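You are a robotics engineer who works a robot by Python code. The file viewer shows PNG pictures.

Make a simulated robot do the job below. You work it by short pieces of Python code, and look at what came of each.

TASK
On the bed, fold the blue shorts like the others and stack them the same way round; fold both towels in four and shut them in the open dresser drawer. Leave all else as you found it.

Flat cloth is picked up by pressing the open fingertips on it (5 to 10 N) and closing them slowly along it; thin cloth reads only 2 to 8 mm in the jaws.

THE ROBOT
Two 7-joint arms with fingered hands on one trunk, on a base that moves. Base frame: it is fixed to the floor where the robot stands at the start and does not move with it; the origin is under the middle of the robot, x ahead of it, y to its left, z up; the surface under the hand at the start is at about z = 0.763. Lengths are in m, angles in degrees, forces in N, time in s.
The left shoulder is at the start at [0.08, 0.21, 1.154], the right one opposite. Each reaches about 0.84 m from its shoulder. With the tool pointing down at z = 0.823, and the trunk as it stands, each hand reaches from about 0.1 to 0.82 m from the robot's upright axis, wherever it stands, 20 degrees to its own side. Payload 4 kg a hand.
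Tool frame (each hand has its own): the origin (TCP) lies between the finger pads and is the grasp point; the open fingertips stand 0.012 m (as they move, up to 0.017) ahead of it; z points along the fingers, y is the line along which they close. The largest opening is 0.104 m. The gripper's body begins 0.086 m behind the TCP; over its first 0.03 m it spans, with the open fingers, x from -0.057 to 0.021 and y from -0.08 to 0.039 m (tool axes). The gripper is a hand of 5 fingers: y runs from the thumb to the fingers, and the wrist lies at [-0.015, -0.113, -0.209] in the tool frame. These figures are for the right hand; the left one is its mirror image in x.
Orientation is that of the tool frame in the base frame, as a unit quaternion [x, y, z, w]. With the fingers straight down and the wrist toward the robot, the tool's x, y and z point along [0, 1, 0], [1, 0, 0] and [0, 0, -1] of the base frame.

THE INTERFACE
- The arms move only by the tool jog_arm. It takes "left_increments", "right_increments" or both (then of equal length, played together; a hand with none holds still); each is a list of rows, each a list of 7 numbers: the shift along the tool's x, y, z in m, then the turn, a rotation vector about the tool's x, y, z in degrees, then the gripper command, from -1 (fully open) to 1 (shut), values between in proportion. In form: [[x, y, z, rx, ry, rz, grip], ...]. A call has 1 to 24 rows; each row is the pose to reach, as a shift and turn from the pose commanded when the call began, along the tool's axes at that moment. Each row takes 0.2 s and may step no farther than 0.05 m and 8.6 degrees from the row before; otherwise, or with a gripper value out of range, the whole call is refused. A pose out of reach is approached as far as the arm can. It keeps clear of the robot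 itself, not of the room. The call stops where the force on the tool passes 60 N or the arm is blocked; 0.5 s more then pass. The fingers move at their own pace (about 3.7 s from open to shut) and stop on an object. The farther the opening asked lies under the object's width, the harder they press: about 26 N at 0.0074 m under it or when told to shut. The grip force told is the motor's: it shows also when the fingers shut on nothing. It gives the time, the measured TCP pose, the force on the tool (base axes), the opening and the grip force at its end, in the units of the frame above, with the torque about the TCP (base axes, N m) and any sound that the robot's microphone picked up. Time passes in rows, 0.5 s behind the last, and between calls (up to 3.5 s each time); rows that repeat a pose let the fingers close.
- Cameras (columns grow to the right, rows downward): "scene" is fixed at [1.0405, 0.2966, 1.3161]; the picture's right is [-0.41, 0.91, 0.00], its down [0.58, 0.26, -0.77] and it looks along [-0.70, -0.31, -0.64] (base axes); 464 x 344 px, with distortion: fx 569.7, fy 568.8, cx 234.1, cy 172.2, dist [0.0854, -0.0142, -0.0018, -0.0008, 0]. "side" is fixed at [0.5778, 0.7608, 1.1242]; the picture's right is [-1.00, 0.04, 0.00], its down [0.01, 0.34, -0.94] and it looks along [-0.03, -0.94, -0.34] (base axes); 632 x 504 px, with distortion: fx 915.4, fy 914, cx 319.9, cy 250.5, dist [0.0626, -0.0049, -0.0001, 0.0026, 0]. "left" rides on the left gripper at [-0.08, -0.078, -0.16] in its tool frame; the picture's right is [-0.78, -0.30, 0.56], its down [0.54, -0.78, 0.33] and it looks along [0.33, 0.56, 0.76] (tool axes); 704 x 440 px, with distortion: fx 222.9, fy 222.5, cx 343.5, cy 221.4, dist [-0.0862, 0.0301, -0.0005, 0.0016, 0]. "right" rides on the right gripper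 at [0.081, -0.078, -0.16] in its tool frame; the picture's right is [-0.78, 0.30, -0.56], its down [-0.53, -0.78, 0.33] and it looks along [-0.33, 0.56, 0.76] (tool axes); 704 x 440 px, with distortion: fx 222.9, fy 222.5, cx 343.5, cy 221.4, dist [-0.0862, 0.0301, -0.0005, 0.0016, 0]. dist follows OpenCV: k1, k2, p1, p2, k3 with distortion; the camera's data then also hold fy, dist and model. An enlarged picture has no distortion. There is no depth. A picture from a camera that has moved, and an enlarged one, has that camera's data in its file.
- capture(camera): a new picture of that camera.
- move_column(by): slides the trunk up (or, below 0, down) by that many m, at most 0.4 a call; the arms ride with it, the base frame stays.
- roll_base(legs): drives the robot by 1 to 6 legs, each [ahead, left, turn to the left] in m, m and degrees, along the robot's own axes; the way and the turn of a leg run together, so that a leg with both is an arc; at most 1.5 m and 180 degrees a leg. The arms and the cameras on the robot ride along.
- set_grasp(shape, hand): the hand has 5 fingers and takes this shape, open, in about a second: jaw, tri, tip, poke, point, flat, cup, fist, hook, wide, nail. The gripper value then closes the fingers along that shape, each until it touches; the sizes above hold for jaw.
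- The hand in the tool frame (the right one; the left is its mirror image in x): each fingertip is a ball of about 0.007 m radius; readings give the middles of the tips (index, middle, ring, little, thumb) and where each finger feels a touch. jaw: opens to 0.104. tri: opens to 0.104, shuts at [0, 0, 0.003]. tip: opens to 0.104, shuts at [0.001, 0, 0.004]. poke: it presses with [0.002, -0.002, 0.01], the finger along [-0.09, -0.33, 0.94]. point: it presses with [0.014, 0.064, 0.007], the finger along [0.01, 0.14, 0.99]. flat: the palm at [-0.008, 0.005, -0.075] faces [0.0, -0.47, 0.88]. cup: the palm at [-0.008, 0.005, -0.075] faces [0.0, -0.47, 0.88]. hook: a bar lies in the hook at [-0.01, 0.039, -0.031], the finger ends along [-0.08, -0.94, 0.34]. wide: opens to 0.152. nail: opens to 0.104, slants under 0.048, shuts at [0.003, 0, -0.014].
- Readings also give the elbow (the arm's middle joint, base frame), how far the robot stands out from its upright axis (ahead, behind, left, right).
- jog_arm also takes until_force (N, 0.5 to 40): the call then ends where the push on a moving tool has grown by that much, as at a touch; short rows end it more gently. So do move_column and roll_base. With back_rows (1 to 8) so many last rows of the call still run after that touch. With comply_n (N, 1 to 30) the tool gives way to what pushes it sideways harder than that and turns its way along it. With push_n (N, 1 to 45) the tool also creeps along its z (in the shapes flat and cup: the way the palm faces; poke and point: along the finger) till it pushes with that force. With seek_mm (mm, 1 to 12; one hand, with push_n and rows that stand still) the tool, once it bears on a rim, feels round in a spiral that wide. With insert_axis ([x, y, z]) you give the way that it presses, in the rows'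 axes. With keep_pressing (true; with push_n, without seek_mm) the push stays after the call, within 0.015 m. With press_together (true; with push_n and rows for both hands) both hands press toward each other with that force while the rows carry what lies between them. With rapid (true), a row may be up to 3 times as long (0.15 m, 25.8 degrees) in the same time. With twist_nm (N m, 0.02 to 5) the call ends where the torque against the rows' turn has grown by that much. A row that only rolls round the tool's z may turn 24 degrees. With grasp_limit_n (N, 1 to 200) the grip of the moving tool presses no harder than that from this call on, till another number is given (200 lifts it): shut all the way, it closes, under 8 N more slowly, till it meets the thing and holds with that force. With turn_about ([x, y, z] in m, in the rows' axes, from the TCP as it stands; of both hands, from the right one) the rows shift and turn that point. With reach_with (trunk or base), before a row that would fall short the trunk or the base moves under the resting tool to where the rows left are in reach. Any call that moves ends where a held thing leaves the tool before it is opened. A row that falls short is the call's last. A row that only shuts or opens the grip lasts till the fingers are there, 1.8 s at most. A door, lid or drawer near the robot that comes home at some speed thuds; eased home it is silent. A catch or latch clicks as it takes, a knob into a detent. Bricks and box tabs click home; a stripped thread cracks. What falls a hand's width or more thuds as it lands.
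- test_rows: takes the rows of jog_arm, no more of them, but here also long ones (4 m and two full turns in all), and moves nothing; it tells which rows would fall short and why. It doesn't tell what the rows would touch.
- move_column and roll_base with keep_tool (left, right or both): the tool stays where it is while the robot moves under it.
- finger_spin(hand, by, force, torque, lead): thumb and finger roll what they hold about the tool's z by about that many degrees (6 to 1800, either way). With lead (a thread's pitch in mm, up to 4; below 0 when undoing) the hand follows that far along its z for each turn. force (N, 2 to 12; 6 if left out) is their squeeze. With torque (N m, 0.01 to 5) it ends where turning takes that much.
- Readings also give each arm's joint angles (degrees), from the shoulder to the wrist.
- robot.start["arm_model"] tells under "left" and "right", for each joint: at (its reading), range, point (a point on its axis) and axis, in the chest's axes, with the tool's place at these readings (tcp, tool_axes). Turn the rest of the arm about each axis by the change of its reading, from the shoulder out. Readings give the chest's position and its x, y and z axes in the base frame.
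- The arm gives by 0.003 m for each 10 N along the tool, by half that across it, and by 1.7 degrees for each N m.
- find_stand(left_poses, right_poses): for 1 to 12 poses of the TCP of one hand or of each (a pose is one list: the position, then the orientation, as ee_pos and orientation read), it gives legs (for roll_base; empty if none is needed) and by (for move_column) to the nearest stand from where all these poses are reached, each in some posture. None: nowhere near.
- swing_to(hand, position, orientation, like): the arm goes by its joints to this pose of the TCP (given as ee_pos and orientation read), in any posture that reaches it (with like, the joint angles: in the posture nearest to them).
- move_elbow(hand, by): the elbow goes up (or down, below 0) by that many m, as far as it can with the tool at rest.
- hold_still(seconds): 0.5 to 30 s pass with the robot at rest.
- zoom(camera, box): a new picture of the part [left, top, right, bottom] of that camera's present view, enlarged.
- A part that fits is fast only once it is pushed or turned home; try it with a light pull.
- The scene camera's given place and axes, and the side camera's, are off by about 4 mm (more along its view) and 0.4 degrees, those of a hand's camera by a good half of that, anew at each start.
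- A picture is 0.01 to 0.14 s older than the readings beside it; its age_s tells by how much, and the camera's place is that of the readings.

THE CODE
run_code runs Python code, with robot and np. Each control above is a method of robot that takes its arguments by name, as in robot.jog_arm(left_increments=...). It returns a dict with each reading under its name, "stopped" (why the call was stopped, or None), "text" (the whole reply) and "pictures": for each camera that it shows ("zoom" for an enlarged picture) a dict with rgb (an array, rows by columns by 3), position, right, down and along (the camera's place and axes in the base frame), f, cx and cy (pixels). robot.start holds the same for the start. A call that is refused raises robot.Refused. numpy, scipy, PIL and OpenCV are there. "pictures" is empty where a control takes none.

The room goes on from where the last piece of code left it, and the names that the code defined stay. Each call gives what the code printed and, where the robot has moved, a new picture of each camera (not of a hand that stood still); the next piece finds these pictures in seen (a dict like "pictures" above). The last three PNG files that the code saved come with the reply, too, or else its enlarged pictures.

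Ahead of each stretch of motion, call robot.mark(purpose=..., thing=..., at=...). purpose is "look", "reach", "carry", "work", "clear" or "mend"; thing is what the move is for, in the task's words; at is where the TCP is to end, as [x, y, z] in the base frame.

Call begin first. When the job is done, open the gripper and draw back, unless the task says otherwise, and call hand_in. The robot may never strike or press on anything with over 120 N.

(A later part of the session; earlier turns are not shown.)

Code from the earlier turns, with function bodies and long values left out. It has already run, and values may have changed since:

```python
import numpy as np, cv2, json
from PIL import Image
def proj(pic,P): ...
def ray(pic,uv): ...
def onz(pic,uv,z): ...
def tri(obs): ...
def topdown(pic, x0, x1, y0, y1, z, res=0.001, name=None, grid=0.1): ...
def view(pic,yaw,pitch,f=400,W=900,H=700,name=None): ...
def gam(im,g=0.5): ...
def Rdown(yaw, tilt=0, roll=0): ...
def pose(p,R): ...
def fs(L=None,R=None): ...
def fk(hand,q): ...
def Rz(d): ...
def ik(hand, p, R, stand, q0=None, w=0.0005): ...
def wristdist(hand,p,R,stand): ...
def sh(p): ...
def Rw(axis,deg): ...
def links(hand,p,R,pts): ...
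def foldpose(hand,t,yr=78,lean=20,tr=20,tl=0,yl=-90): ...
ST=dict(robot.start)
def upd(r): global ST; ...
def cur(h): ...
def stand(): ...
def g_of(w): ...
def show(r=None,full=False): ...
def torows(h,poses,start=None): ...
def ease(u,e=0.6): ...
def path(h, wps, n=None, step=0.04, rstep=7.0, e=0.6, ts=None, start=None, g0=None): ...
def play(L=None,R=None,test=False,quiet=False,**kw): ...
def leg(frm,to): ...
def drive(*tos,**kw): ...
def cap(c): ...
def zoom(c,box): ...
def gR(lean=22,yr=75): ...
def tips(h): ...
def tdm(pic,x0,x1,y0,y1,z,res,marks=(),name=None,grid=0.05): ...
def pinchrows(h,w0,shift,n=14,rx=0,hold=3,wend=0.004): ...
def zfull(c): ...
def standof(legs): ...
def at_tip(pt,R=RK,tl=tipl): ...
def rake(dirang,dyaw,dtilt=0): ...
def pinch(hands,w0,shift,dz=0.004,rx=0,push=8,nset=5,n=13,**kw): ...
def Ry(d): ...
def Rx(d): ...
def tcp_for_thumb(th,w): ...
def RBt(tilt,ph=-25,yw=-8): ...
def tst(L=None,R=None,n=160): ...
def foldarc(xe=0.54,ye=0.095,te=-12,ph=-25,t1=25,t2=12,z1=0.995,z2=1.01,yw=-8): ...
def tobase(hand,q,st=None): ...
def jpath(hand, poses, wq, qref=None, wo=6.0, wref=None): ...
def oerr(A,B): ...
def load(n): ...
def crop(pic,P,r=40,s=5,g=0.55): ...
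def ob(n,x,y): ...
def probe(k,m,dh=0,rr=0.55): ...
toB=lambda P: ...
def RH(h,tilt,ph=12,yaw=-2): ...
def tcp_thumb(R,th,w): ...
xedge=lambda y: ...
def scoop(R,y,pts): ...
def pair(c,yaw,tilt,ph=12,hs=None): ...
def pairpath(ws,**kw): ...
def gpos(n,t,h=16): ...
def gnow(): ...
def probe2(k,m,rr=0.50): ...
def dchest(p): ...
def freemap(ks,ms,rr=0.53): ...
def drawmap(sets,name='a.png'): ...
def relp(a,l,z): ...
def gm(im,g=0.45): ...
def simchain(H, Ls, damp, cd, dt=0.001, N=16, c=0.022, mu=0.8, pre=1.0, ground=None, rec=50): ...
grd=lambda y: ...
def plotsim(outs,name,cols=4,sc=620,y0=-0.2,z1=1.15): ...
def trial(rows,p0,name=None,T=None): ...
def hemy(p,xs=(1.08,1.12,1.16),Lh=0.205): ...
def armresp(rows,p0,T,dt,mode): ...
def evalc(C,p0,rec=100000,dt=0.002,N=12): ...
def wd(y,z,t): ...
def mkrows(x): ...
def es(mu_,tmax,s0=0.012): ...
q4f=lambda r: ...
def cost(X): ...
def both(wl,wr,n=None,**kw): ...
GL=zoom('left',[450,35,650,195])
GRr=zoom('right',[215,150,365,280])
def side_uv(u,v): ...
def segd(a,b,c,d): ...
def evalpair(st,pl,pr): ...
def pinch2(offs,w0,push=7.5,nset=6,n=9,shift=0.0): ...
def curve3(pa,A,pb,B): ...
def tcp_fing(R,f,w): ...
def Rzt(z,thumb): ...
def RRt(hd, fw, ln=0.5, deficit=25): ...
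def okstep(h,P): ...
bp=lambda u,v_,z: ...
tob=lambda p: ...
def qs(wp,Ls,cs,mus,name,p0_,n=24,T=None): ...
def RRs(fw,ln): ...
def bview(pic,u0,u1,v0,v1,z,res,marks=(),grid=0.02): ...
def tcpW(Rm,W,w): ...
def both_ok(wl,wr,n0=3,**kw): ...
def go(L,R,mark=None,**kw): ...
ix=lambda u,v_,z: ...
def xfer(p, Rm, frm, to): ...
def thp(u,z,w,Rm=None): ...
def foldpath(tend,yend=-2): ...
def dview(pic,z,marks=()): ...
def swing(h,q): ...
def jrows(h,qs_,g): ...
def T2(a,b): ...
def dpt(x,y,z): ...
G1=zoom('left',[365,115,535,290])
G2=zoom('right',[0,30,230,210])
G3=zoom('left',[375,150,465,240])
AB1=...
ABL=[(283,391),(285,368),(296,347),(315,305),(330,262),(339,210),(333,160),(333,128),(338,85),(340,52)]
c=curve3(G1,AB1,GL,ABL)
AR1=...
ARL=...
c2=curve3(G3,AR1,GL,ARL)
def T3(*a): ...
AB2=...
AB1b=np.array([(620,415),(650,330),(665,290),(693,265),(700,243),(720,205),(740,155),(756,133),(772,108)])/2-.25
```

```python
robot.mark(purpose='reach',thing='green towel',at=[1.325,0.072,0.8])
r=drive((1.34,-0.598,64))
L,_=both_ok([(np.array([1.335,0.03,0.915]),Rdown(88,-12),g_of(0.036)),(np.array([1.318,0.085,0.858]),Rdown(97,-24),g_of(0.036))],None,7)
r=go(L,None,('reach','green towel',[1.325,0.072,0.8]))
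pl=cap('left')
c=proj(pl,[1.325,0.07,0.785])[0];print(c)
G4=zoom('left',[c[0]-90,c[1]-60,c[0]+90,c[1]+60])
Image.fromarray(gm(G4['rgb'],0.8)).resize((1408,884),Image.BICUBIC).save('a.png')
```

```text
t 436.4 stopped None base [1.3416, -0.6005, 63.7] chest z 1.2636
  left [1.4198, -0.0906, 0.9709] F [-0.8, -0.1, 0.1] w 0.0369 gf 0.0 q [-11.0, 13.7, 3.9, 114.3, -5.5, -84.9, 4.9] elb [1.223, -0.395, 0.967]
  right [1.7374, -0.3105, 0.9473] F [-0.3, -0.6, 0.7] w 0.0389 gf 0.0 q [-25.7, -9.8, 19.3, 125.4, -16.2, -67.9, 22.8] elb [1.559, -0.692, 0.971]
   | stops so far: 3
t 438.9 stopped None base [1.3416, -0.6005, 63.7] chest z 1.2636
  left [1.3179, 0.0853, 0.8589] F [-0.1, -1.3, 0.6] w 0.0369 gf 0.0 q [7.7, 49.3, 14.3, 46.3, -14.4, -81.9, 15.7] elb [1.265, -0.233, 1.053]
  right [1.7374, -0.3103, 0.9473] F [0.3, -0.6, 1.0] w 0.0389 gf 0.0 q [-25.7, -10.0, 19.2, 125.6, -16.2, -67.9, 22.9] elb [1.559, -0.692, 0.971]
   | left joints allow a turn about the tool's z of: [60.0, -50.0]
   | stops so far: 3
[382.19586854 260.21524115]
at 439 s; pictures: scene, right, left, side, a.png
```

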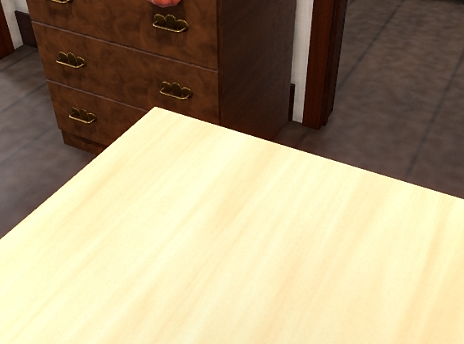

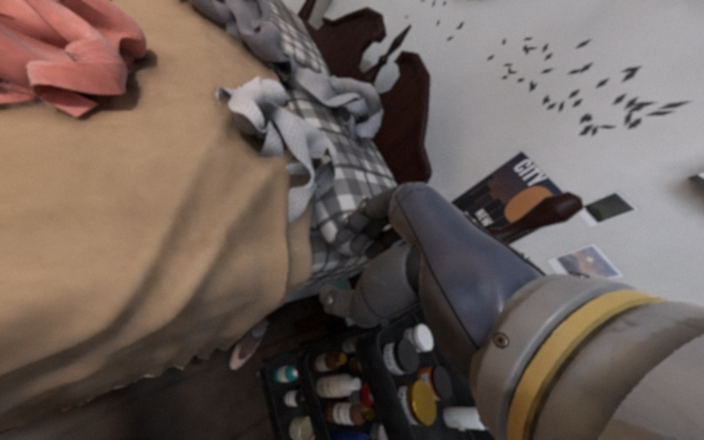

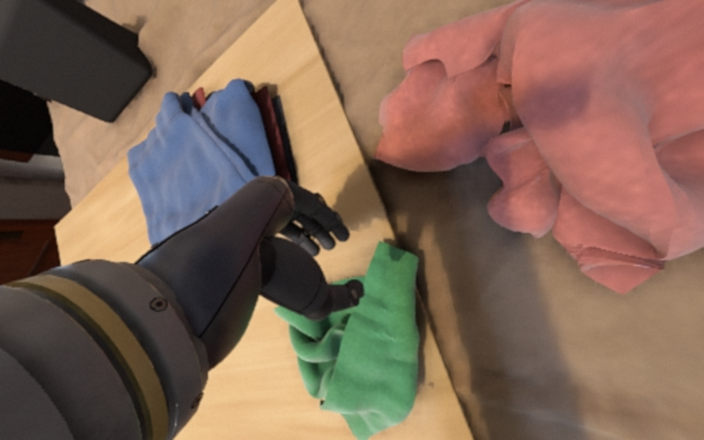

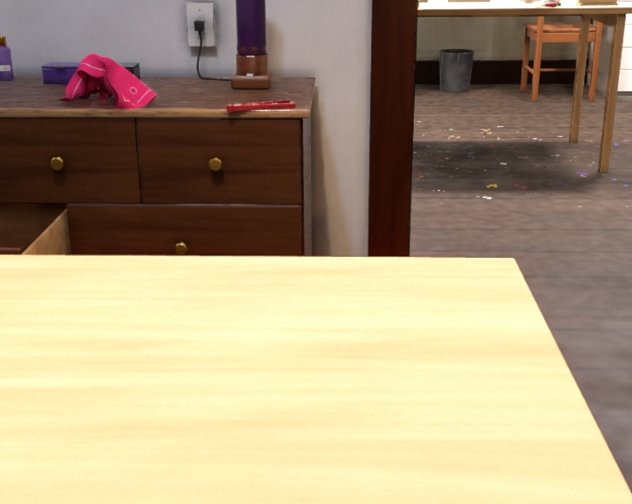

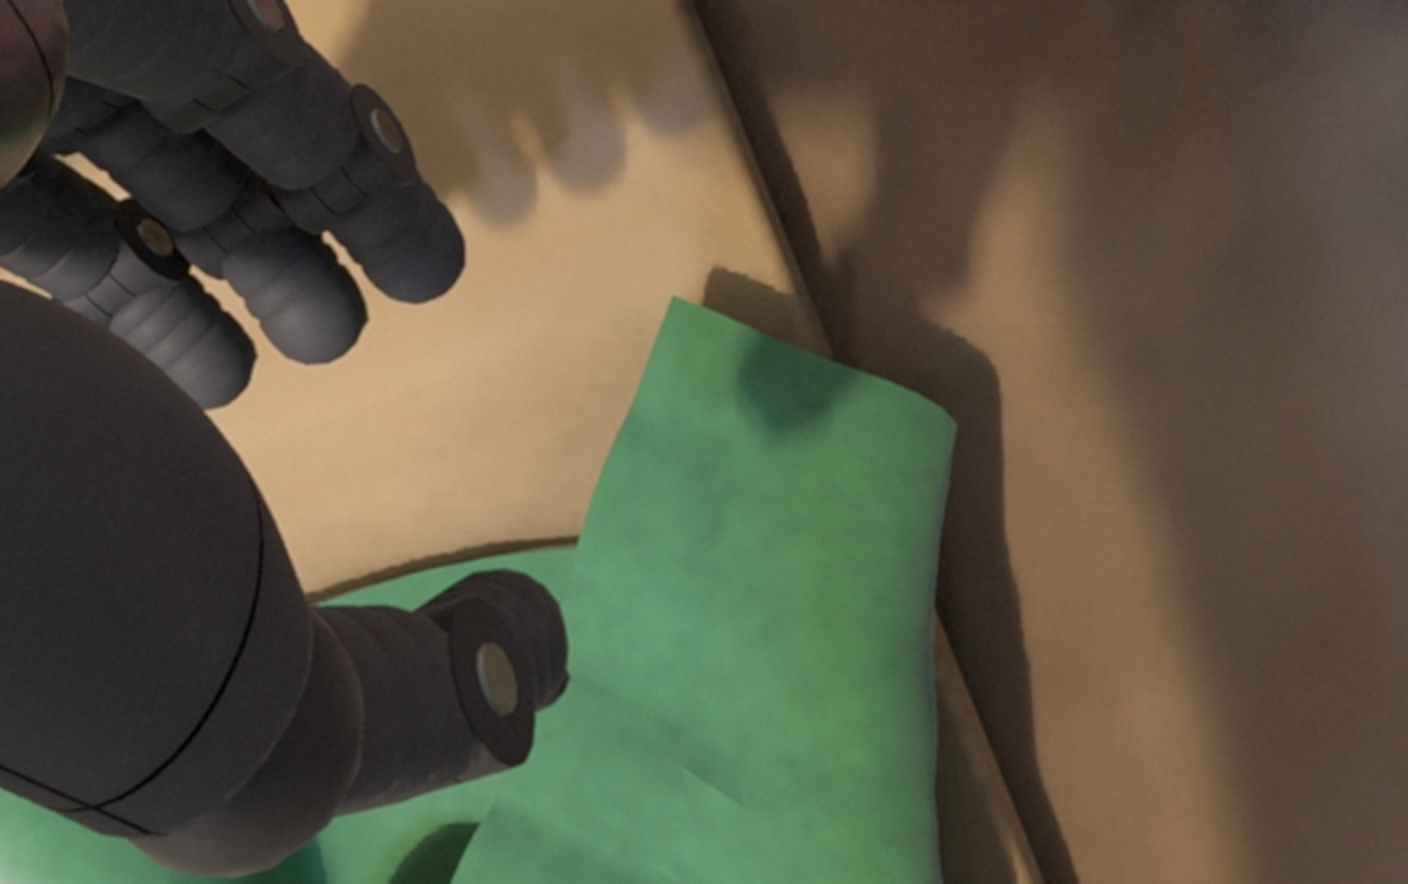

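```python
print(G4['position'])
print('B',T3((G4,(673,296),2),(G1,(772,108),2)),T3((G4,(673,296),2),(G2,(1058,514),2)))
print('mark',T3((pl,(431,384),1),(G1,(1047,516),2)),T3((pl,(431,384),1),(G2,(632,866),2)))
print('A',T3((pl,(321,406),1),(G1,(527,711),2)))
E4=np.array([(673,296),(650,355),(620,430),(595,495),(578,545),(565,600)])/2-.25
print(curve3(G4,E4,G1,AB1));print(curve3(G4,E4,G2,AB2))
E5=np.array([(720,316),(780,340),(850,367),(920,395),(957,425)])/2-.25
print(curve3(G4,E5,G2,np.array([(1058,514),(1080,547),(1103,575),(1112,600),(1110,627)])/2))
print('under edge',onz(G4,np.array([(320,605),(450,565),(577,546)])/2,0.774).round(3))
print('board end',onz(G4,np.array([(680,0),(830,350),(940,620)])/2,0.77).round(3))
print('shadow B',onz(G4,np.array([(712,267)])/2,0.77).round(3),'shadow tips',onz(G4,np.array([(675,95),(583,150),(500,185)])/2,0.77).round(3));print(tips('left'))
```

```text
[1.3978 0.0881 1.0371]
B (array([1.334, 0.091, 0.792]), array([0.0008, 0.0008])) (array([1.336, 0.091, 0.787]), array([0.0038, 0.0038]))
mark (array([ 1.316, -0.082,  0.777]), array([0.001, 0.001])) (array([ 1.318, -0.083,  0.773]), array([0.0036, 0.0036]))
A (array([ 1.168, -0.078,  0.792]), array([0.0001, 0.0001]))
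[[1.332 0.091 0.789 0.231]
 [1.326 0.084 0.793 0.212]
 [1.318 0.076 0.797 0.142]
 [1.31  0.068 0.799 0.254]
 [1.305 0.062 0.801 0.07 ]
 [1.301 0.055 0.805 0.313]]
[[1.331 0.091 0.783 0.069]
 [1.324 0.084 0.786 0.253]
 [1.316 0.075 0.791 0.299]
 [1.308 0.067 0.792 0.243]
 [1.302 0.061 0.792 0.115]
 [1.296 0.054 0.794 0.455]]
[[1.339 0.085 0.792 4.489]
 [1.346 0.079 0.793 0.196]
 [1.354 0.071 0.794 0.224]
 [1.362 0.064 0.796 0.127]
 [1.365 0.058 0.798 0.191]]
under edge [[1.242 0.066 0.774]
 [1.27  0.064 0.774]
 [1.294 0.059 0.774]]
board end [[1.35  0.137 0.77 ]
 [1.348 0.073 0.77 ]
 [1.345 0.027 0.77 ]]
shadow B [[1.336 0.093 0.77 ]] shadow tips [[1.343 0.123 0.77 ]
 [1.324 0.121 0.77 ]
 [1.307 0.122 0.77 ]]
[[1.32107843 0.10575897 0.84557378]
 [1.30499382 0.10463054 0.84485113]
 [1.28823884 0.1056274  0.84807862]
 [1.27221604 0.11041875 0.85908466]
 [1.32017012 0.05997994 0.86624515]]
at 439 s; pictures: none, as the robot has not moved
```

```python
Rb=Rdown(82,-29);hb=np.array([np.cos(np.radians(82)),np.sin(np.radians(82)),0])
Pb=np.array([1.3305,0.060,0])
def fb(s,z,w,Rm=None):
    Rm=Rb if Rm is None else Rm
    return (tcp_fing(Rm,Pb+hb*s+[0,0,z],w),Rm,g_of(w))
w1=fb(0.049,0.797,0.05)
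L=path('left',[(w1[0]+[-0.003,0,0.02],Rdown(87,-28),g_of(0.048)),w1],n=6)
print(okstep('left',L),w1[0])
r=go(L,None,('reach','green towel',fb(0.01,0.795,0.004)[0]),grasp_limit_n=11)
if r:
    L=path('left',[fb(0.049,0.774,0.05)],n=5,e=0)
    r=go(L,None,until_force=5)
print(tips('left'))
pl=cap('left')
c=proj(pl,[1.325,0.07,0.785])[0];print(c)
G5=zoom('left',[c[0]-90,c[1]-60,c[0]+90,c[1]+60])
Image.fromarray(gm(G5['rgb'],0.7)).resize((1408,884),Image.BICUBIC).save('a.png')
```

```text
True [1.33362675 0.08224795 0.81513777]
t 440.7 stopped None base [1.3416, -0.6004, 63.7] chest z 1.2636
  left [1.3337, 0.0813, 0.8143] F [1.2, -0.9, 0.4] w 0.0491 gf 0.0 q [9.4, 55.2, 12.9, 27.4, -11.0, -74.0, 3.1] elb [1.264, -0.211, 1.076]
  right [1.7374, -0.3104, 0.9473] F [0.3, -0.6, 1.1] w 0.0389 gf 0.1 q [-25.7, -10.0, 19.2, 125.6, -16.3, -67.9, 22.9] elb [1.559, -0.692, 0.972]
   | left joints allow a turn about the tool's z of: [30.0, -30.0]
   | stops so far: 3
t 442.3 stopped stopped in row 5 (left hand): the force on the tool changed by as much as was asked; the commanded pose now lies on the row's line, as far along as the tool got base [1.3416, -0.6005, 63.7] chest z 1.2635
  left [1.3341, 0.0837, 0.8007] F [-0.8, -1.6, 1.6] w 0.049 gf 0.0 q [10.0, 56.4, 12.7, 22.4, -11.2, -70.3, 3.6] elb [1.262, -0.206, 1.081]
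  right [1.7374, -0.3105, 0.9474] F [0.6, -0.5, 0.9] w 0.0389 gf 0.1 q [-25.7, -10.0, 19.2, 125.6, -16.2, -67.9, 22.9] elb [1.559, -0.692, 0.971]
   | left_touch: [[-0.01, 0.0321, 0.0129], -, -, -, -]
   | left joints allow a turn about the tool's z of: [30.0, -30.0]
   | stops so far: 3
   | stopped in row 5 (left hand): the force on the tool changed by as much as was asked; the commanded pose now lies on the row's line, as far along as the tool got
[[1.34335794 0.10691889 0.78243436]
 [1.32675292 0.11161811 0.78146436]
 [1.31091676 0.11536205 0.78496273]
 [1.29784054 0.12582417 0.79393641]
 [1.3300907  0.05398525 0.81447168]]
[355.56284274 274.24178386]
at 442 s; pictures: scene, left, side, a.png
```

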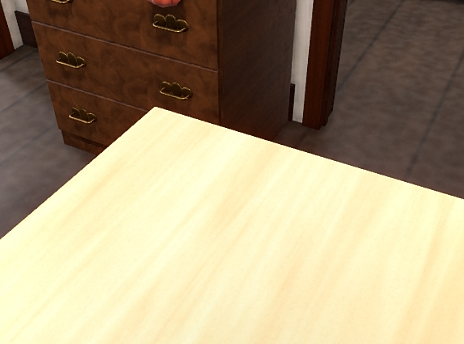

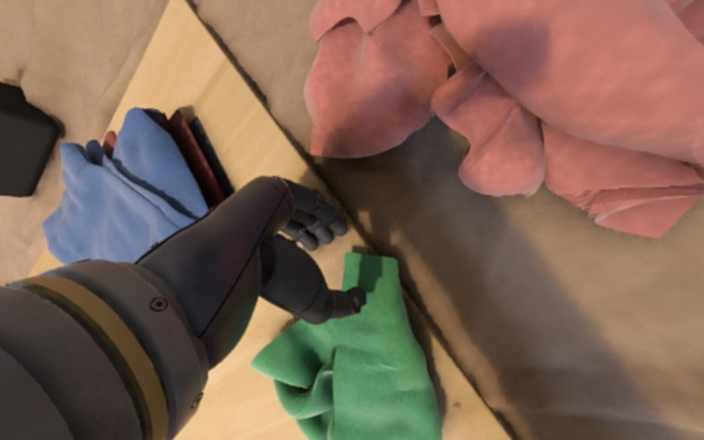

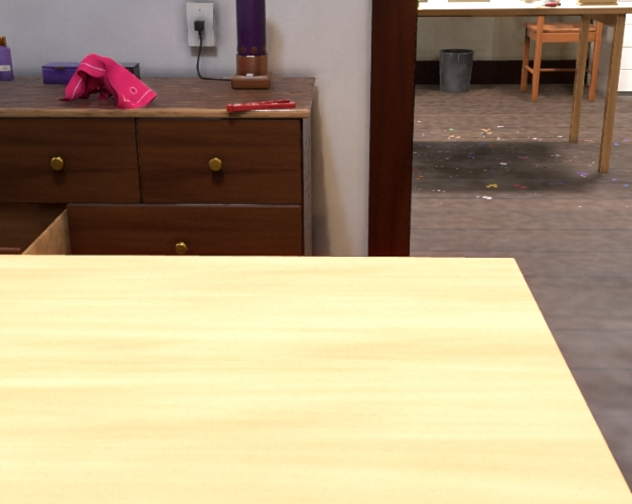

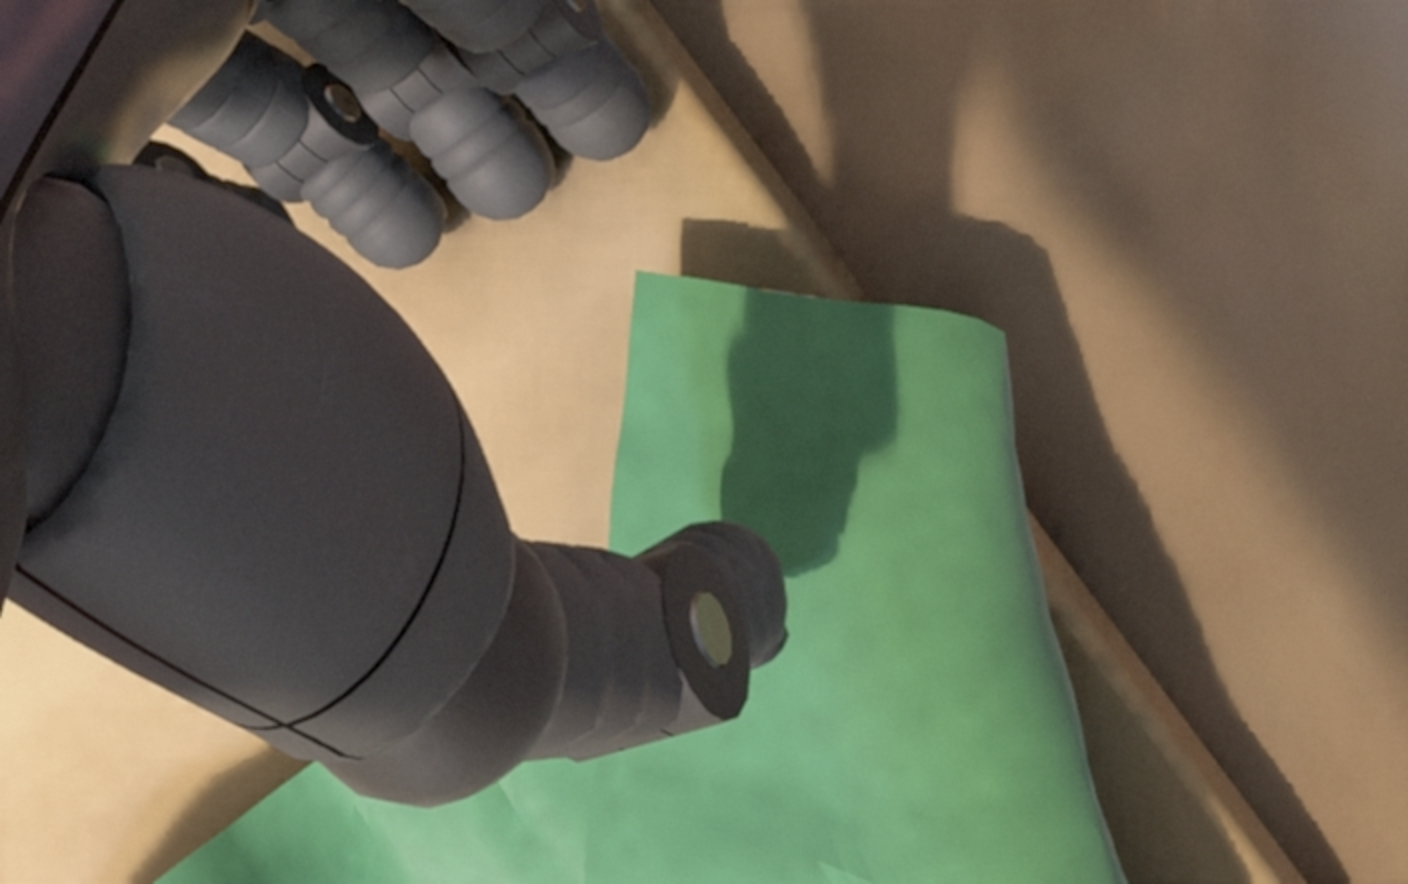

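```python
print('B',T3((G4,(673,296),2),(G5,(637,271),2)),T3((G1,(772,108),2),(G5,(637,271),2)))
wp=[fb(0.029,0.7832,0.041),fb(0.016,0.785,0.026),fb(0.008,0.796,0.005)]
wp.append((wp[-1][0],Rb,1.0))
L=path('left',wp,n=13,ts=[3.5,7,11,13],e=0)
r=go(L,None,('reach','green towel'),grasp_limit_n=11)
print(tips('left'),ST['left_fingertips'])
pl=cap('left')
G6=zoom('left',[265,200,445,320])
Image.fromarray(gm(G6['rgb'],0.7)).resize((1408,884),Image.BICUBIC).save('a.png')
```

```text
B (array([1.331, 0.091, 0.783]), array([0.0002, 0.0002])) (array([1.335, 0.091, 0.791]), array([0.0003, 0.0003]))
t 445.9 stopped None base [1.3416, -0.6004, 63.7] chest z 1.2636
  left [1.3307, 0.0598, 0.8027] F [1.6, -0.6, -0.6] w 0.0106 gf 11.0 q [8.0, 48.9, 13.2, 36.2, -10.2, -76.4, 2.7] elb [1.262, -0.234, 1.052]
  right [1.7374, -0.3104, 0.9473] F [0.6, -0.3, 1.0] w 0.0389 gf 0.0 q [-25.7, -10.0, 19.2, 125.6, -16.3, -67.9, 22.9] elb [1.559, -0.692, 0.971]
   | left_mean force: [1.74, -0.68, -0.61]
   | right_mean force: [0.54, -0.32, 0.98]
   | left joints allow a turn about the tool's z of: [40.0, -40.0]
   | stops so far: 3
[[1.33810149 0.06637757 0.79529773]
 [1.32070795 0.06979423 0.79554567]
 [1.30549672 0.07152287 0.79827517]
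 [1.29165435 0.08086491 0.80768766]
 [1.33136281 0.05592173 0.80398828]] [[-0.0064, 0.0102, 0.0028], [0.0113, 0.0109, 0.0021], [0.0266, 0.0092, -0.0001], [0.0416, 0.011, -0.0119], [-0.0012, -0.0039, 0.0007]]
at 446 s; pictures: scene, left, side, a.png
```

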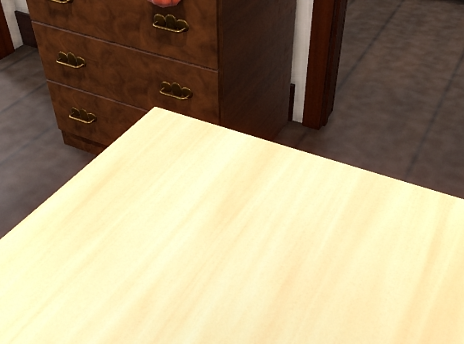

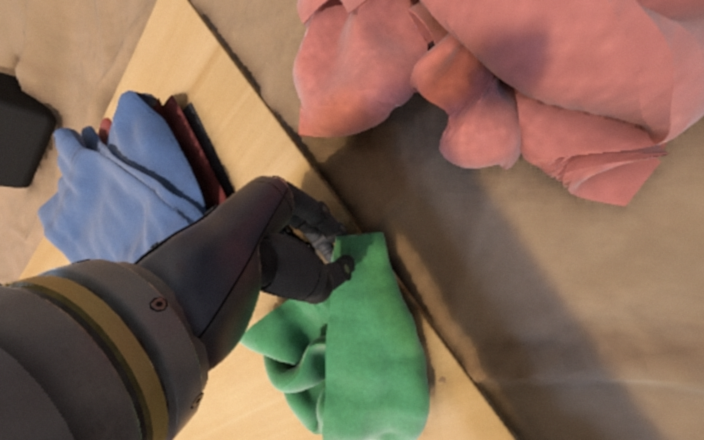

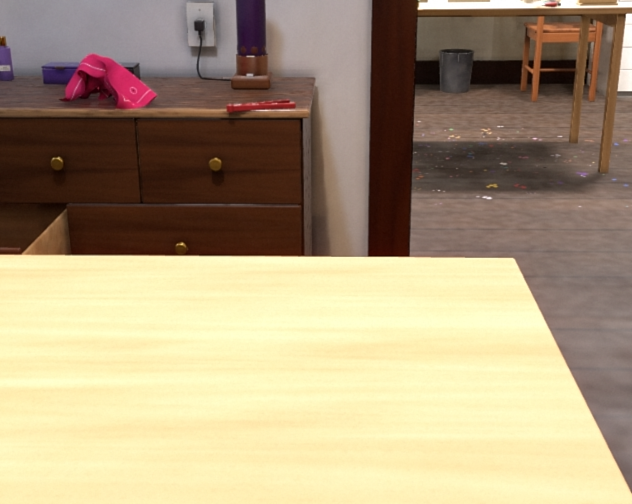

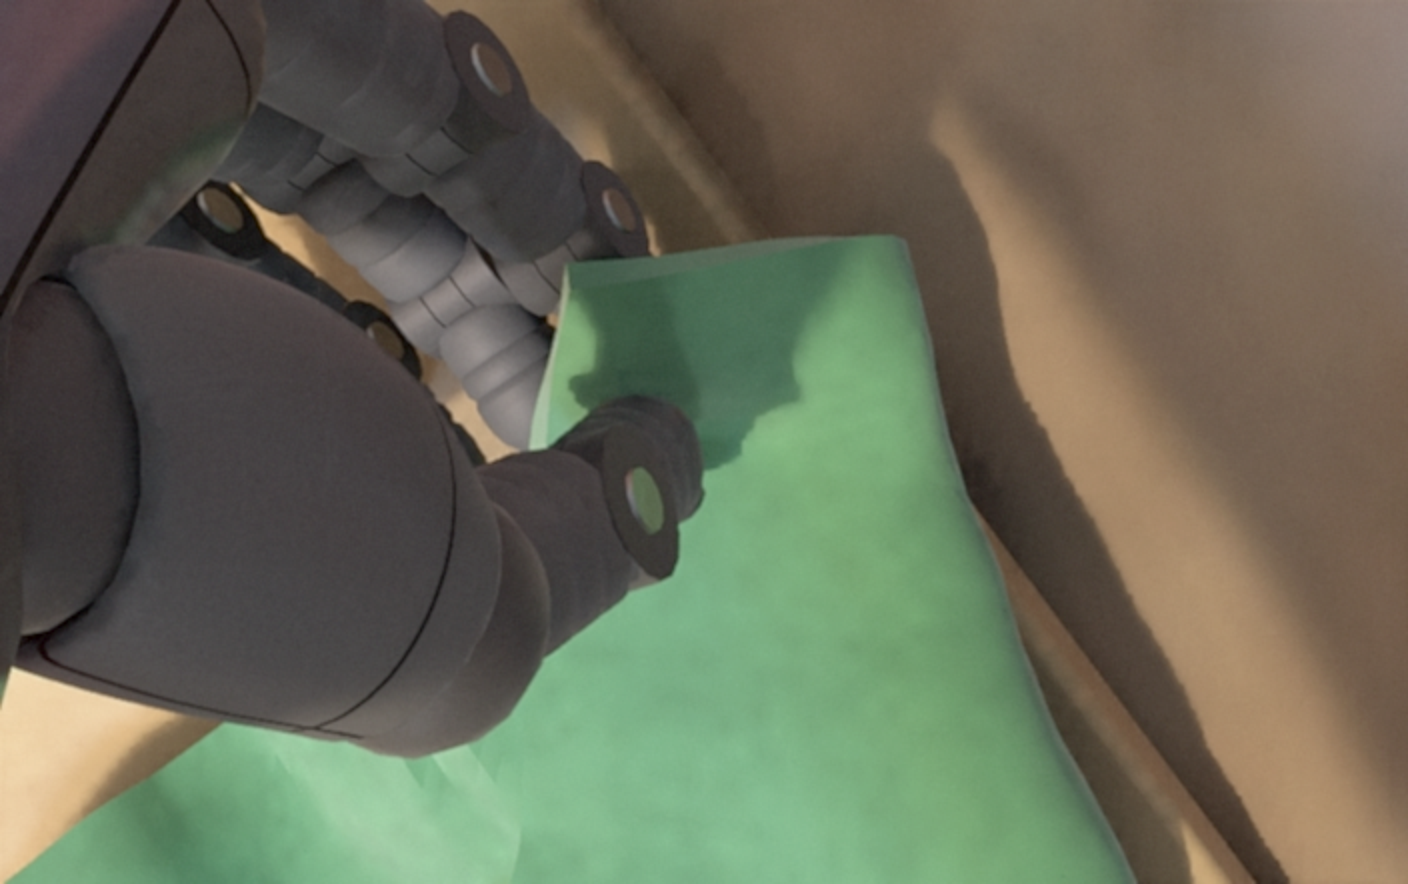

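```python
L,_=both_ok([(np.array([1.322,0.045,0.85]),Rdown(82,-24),1.0),(np.array([1.27,-0.03,0.99]),Rdown(80,-5),1.0)],None,9)
r=go(L,None,('carry','green towel',[1.24,-0.08,1.22]))
print(ST['left_fingertips'])
pl=cap('left')
G7=zoom('left',[250,180,520,400])
Image.fromarray(gm(G7['rgb'],0.7)).resize((1408,884),Image.BICUBIC).save('a.png')
```

```text
t 448.2 stopped None base [1.3416, -0.6005, 63.7] chest z 1.2636
  left [1.2702, -0.0314, 0.9901] F [-0.9, -0.4, -1.2] w 0.0067 gf 10.9 q [5.8, 26.5, 14.4, 108.5, -4.4, -101.8, -6.3] elb [1.236, -0.327, 0.986]
  right [1.7374, -0.3105, 0.9473] F [0.6, -0.3, 0.9] w 0.0389 gf 0.1 q [-25.7, -9.9, 19.3, 125.5, -16.2, -67.9, 22.8] elb [1.559, -0.692, 0.971]
   | left joints allow a turn about the tool's z of: [200.0, -190.0]
   | stops so far: 3
[[-0.0055, 0.0106, 0.0041], [0.0108, 0.0102, 0.0027], [0.027, 0.0066, -0.0008], [0.0418, 0.0085, -0.0115], [-0.0014, -0.0031, 0.0006]]
at 449 s; pictures: scene, left, side, a.png
```

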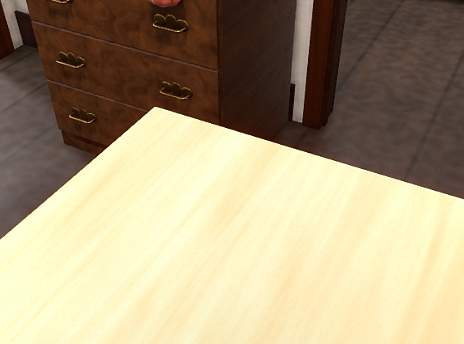

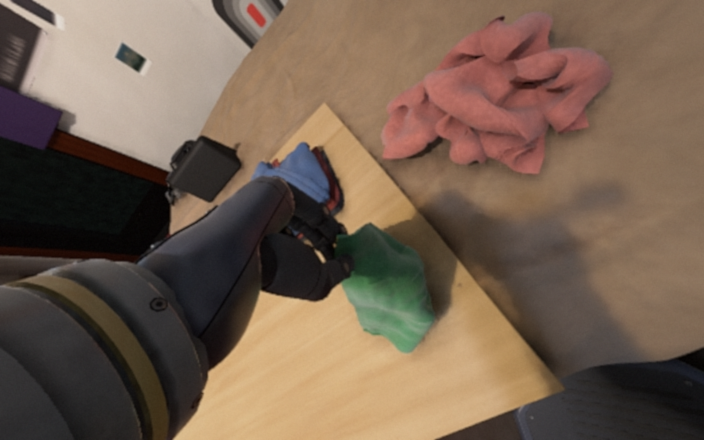

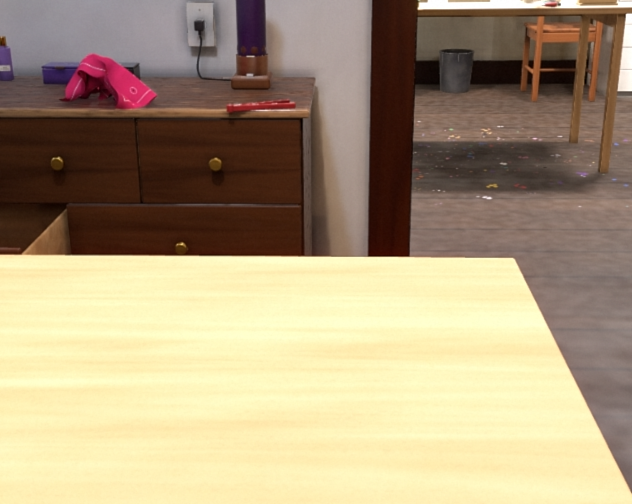

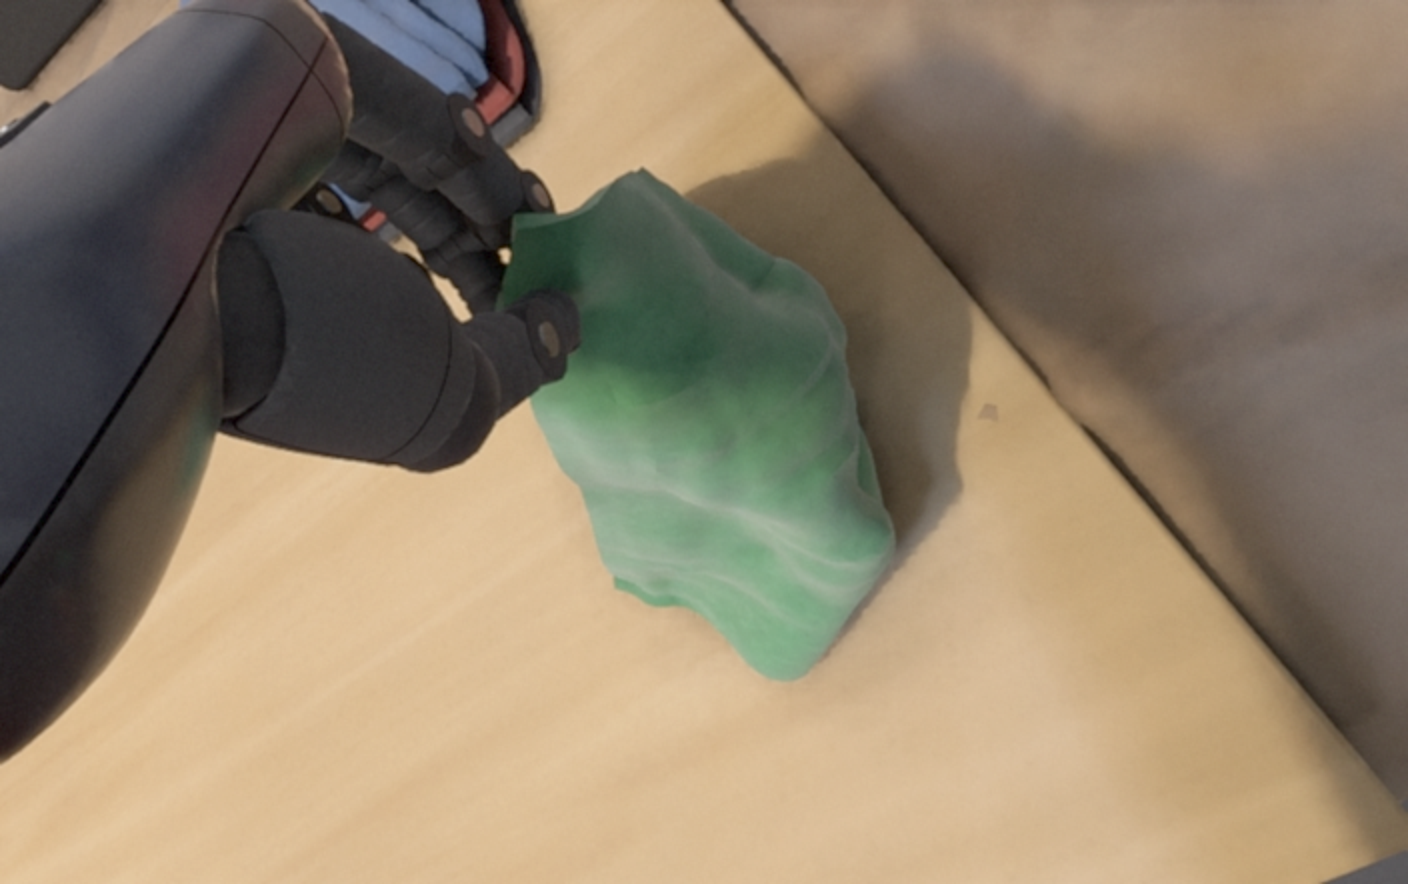

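```python
hd=stand()[2]
for tl in (35,45,55):
    q,e,eo,pts=ik('left',relp(0.53,0.2,1.25),Rdown(hd-5,tl),stand(),q0=np.array(ST['left_joint angles']));print(tl,q.round(0),round(e,4),round(eo,1))
L,_=both_ok([(np.array([1.29,-0.04,1.11]),Rdown(73,20),1.0),(relp(0.53,0.22,1.255),Rdown(hd-3,48),1.0)],None,10)
o,Q=jpath('left',L,[.005]*7);print(Q.round(0)[::2])
r=go(L,None,('carry','green towel',[0.49,-0.08,1.255]))
pl=cap('left');pr=cap('right')
G7=zoom('left',[250,180,560,440])
Image.fromarray(gm(G7['rgb'],0.7)).resize((1408,884),Image.BICUBIC).save('a.png');print(ST['left_fingertips'])
```

```text
35 [  -2.   51.    9.  121.    6. -100.   -8.] 0.0 0.0
45 [ -2.  40.  10. 127.   9. -86.  -8.] 0.0 0.0
55 [ -2.  29.  10. 129.  13. -68.  -9.] 0.0 0.0
[[   6.   26.   15.  112.   -3. -102.   -7.]
 [   6.   26.   15.  121.    0. -101.   -9.]
 [   5.   29.   15.  128.    5.  -98.  -10.]
 [   3.   34.   14.  131.   10.  -93.  -10.]
 [   0.   38.   12.  129.   11.  -86.  -10.]]
t 451.6 stopped None base [1.3416, -0.6005, 63.7] chest z 1.2636
  left [1.3786, -0.0276, 1.2548] F [-1.3, -0.5, -1.4] w 0.0059 gf 10.7 q [0.2, 38.5, 11.3, 128.6, 11.4, -83.1, -9.6] elb [1.27, -0.283, 1.017]
  right [1.7376, -0.3105, 0.9472] F [0.5, -0.3, 1.0] w 0.0389 gf 0.0 q [-25.7, -9.9, 19.3, 125.5, -16.2, -67.9, 22.8] elb [1.559, -0.692, 0.971]
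   | left joints allow a turn about the tool's z of: [180.0, -180.0]
   | stops so far: 3
[[-0.0055, 0.0106, 0.0041], [0.0106, 0.0086, 0.0031], [0.027, 0.0066, -0.0008], [0.042, 0.0067, -0.0118], [-0.0015, -0.0035, -0.0003]]
at 452 s; pictures: scene, left, side, a.png
```

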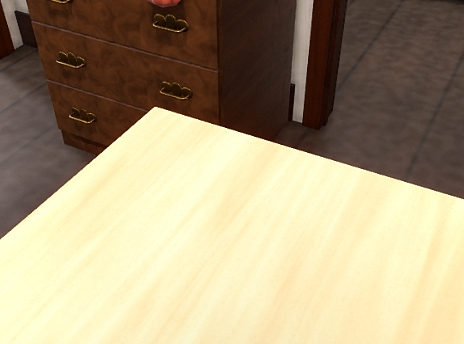

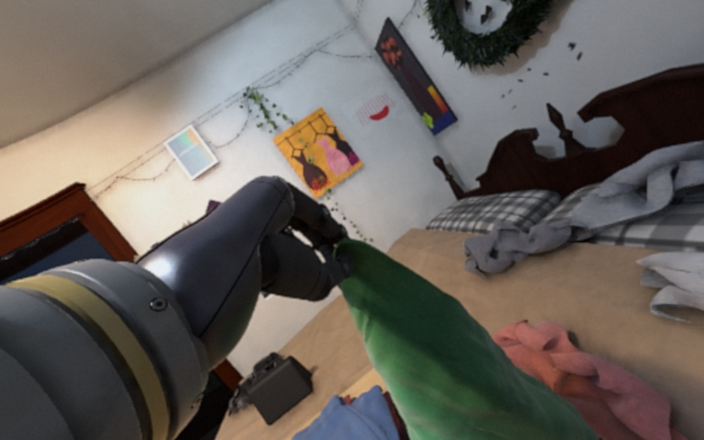

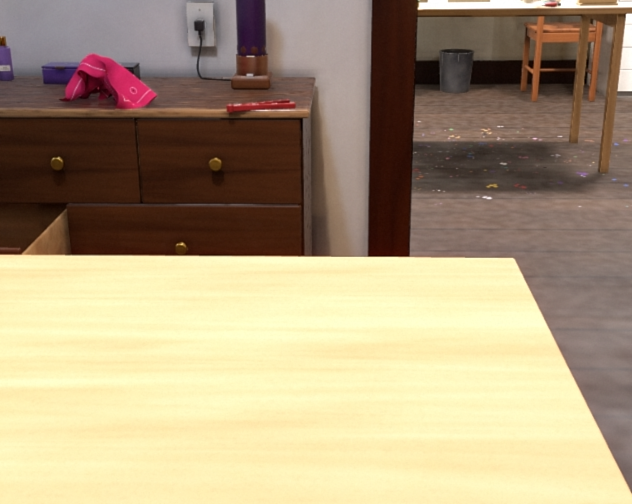

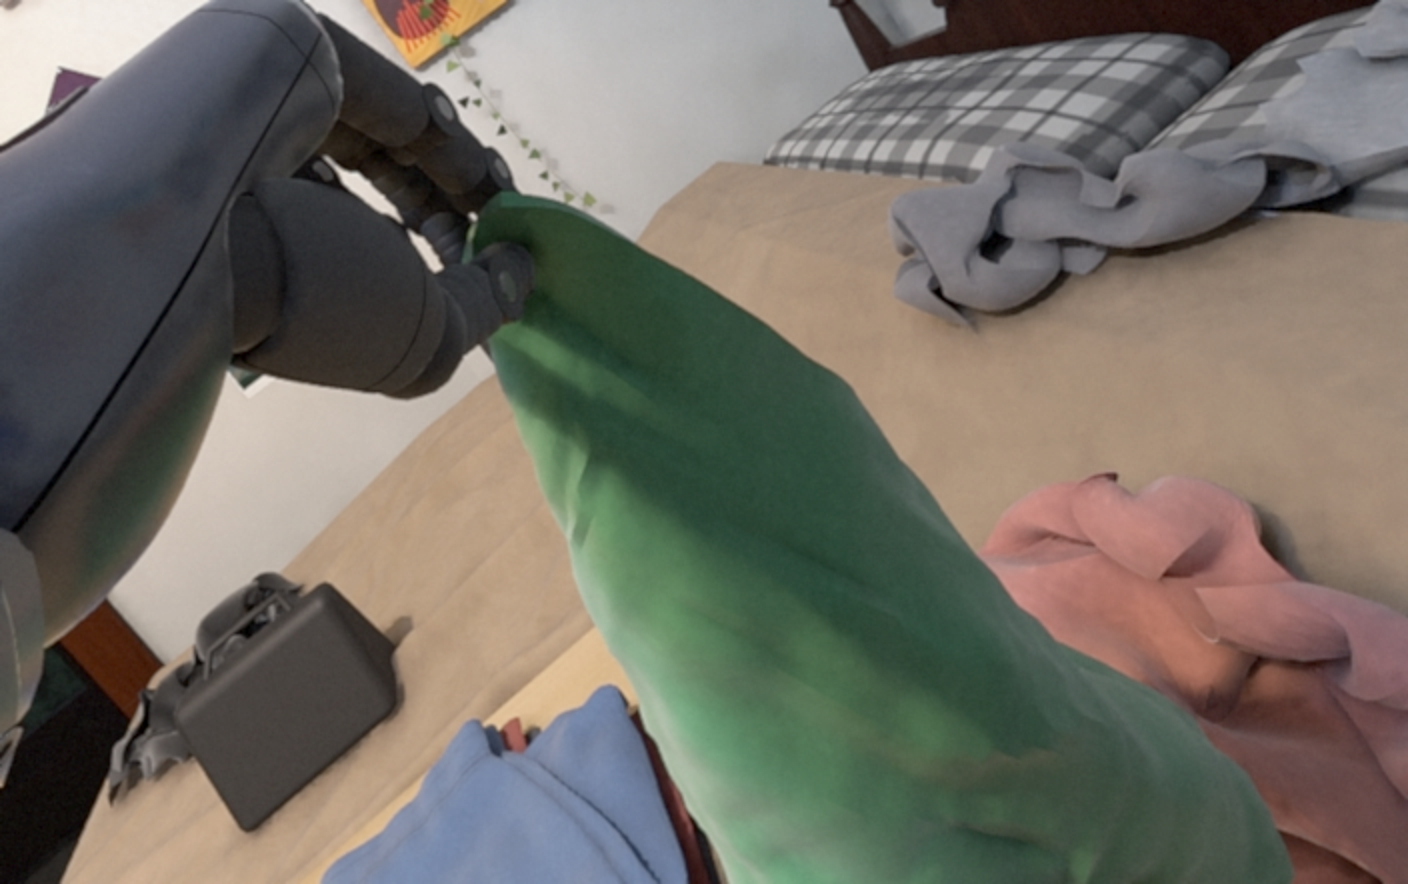

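```python
r=drive((0.70,-0.62,86.5))
pl=cap('left');ps=cap('scene');pd=cap('side')
G7=zoom('left',[250,180,560,440])
Image.fromarray(gm(G7['rgb'],0.7)).resize((1408,884),Image.BICUBIC).save('a.png');print(ST['left_fingertips'])
Image.fromarray(ps['rgb']).resize((1392,1032),Image.BICUBIC).save('b.png');Image.fromarray(pd['rgb']).resize((1264,1008),Image.BICUBIC).save('c.png')
```

```text
t 459.9 stopped None base [0.7017, -0.6242, 87.7] chest z 1.2636
  left [0.5041, -0.0882, 1.2545] F [-1.6, -1.3, -0.8] w 0.005 gf 11.0 q [0.2, 38.4, 11.3, 128.6, 11.5, -83.0, -9.6] elb [0.507, -0.366, 1.016]
  right [0.9467, -0.2012, 0.9467] F [-0.3, -0.2, 0.9] w 0.0389 gf 0.0 q [-25.7, -9.8, 19.3, 125.4, -16.2, -67.9, 22.8] elb [0.937, -0.623, 0.971]
   | stops so far: 3
[[-0.0064, 0.0113, 0.0056], [0.0117, 0.0093, 0.0034], [0.0272, 0.0046, 0.0007], [0.042, 0.0067, -0.0118], [-0.0013, -0.0028, 0.0003]]
at 461 s; pictures: scene, right, left, side, a.png, b.png, c.png
```

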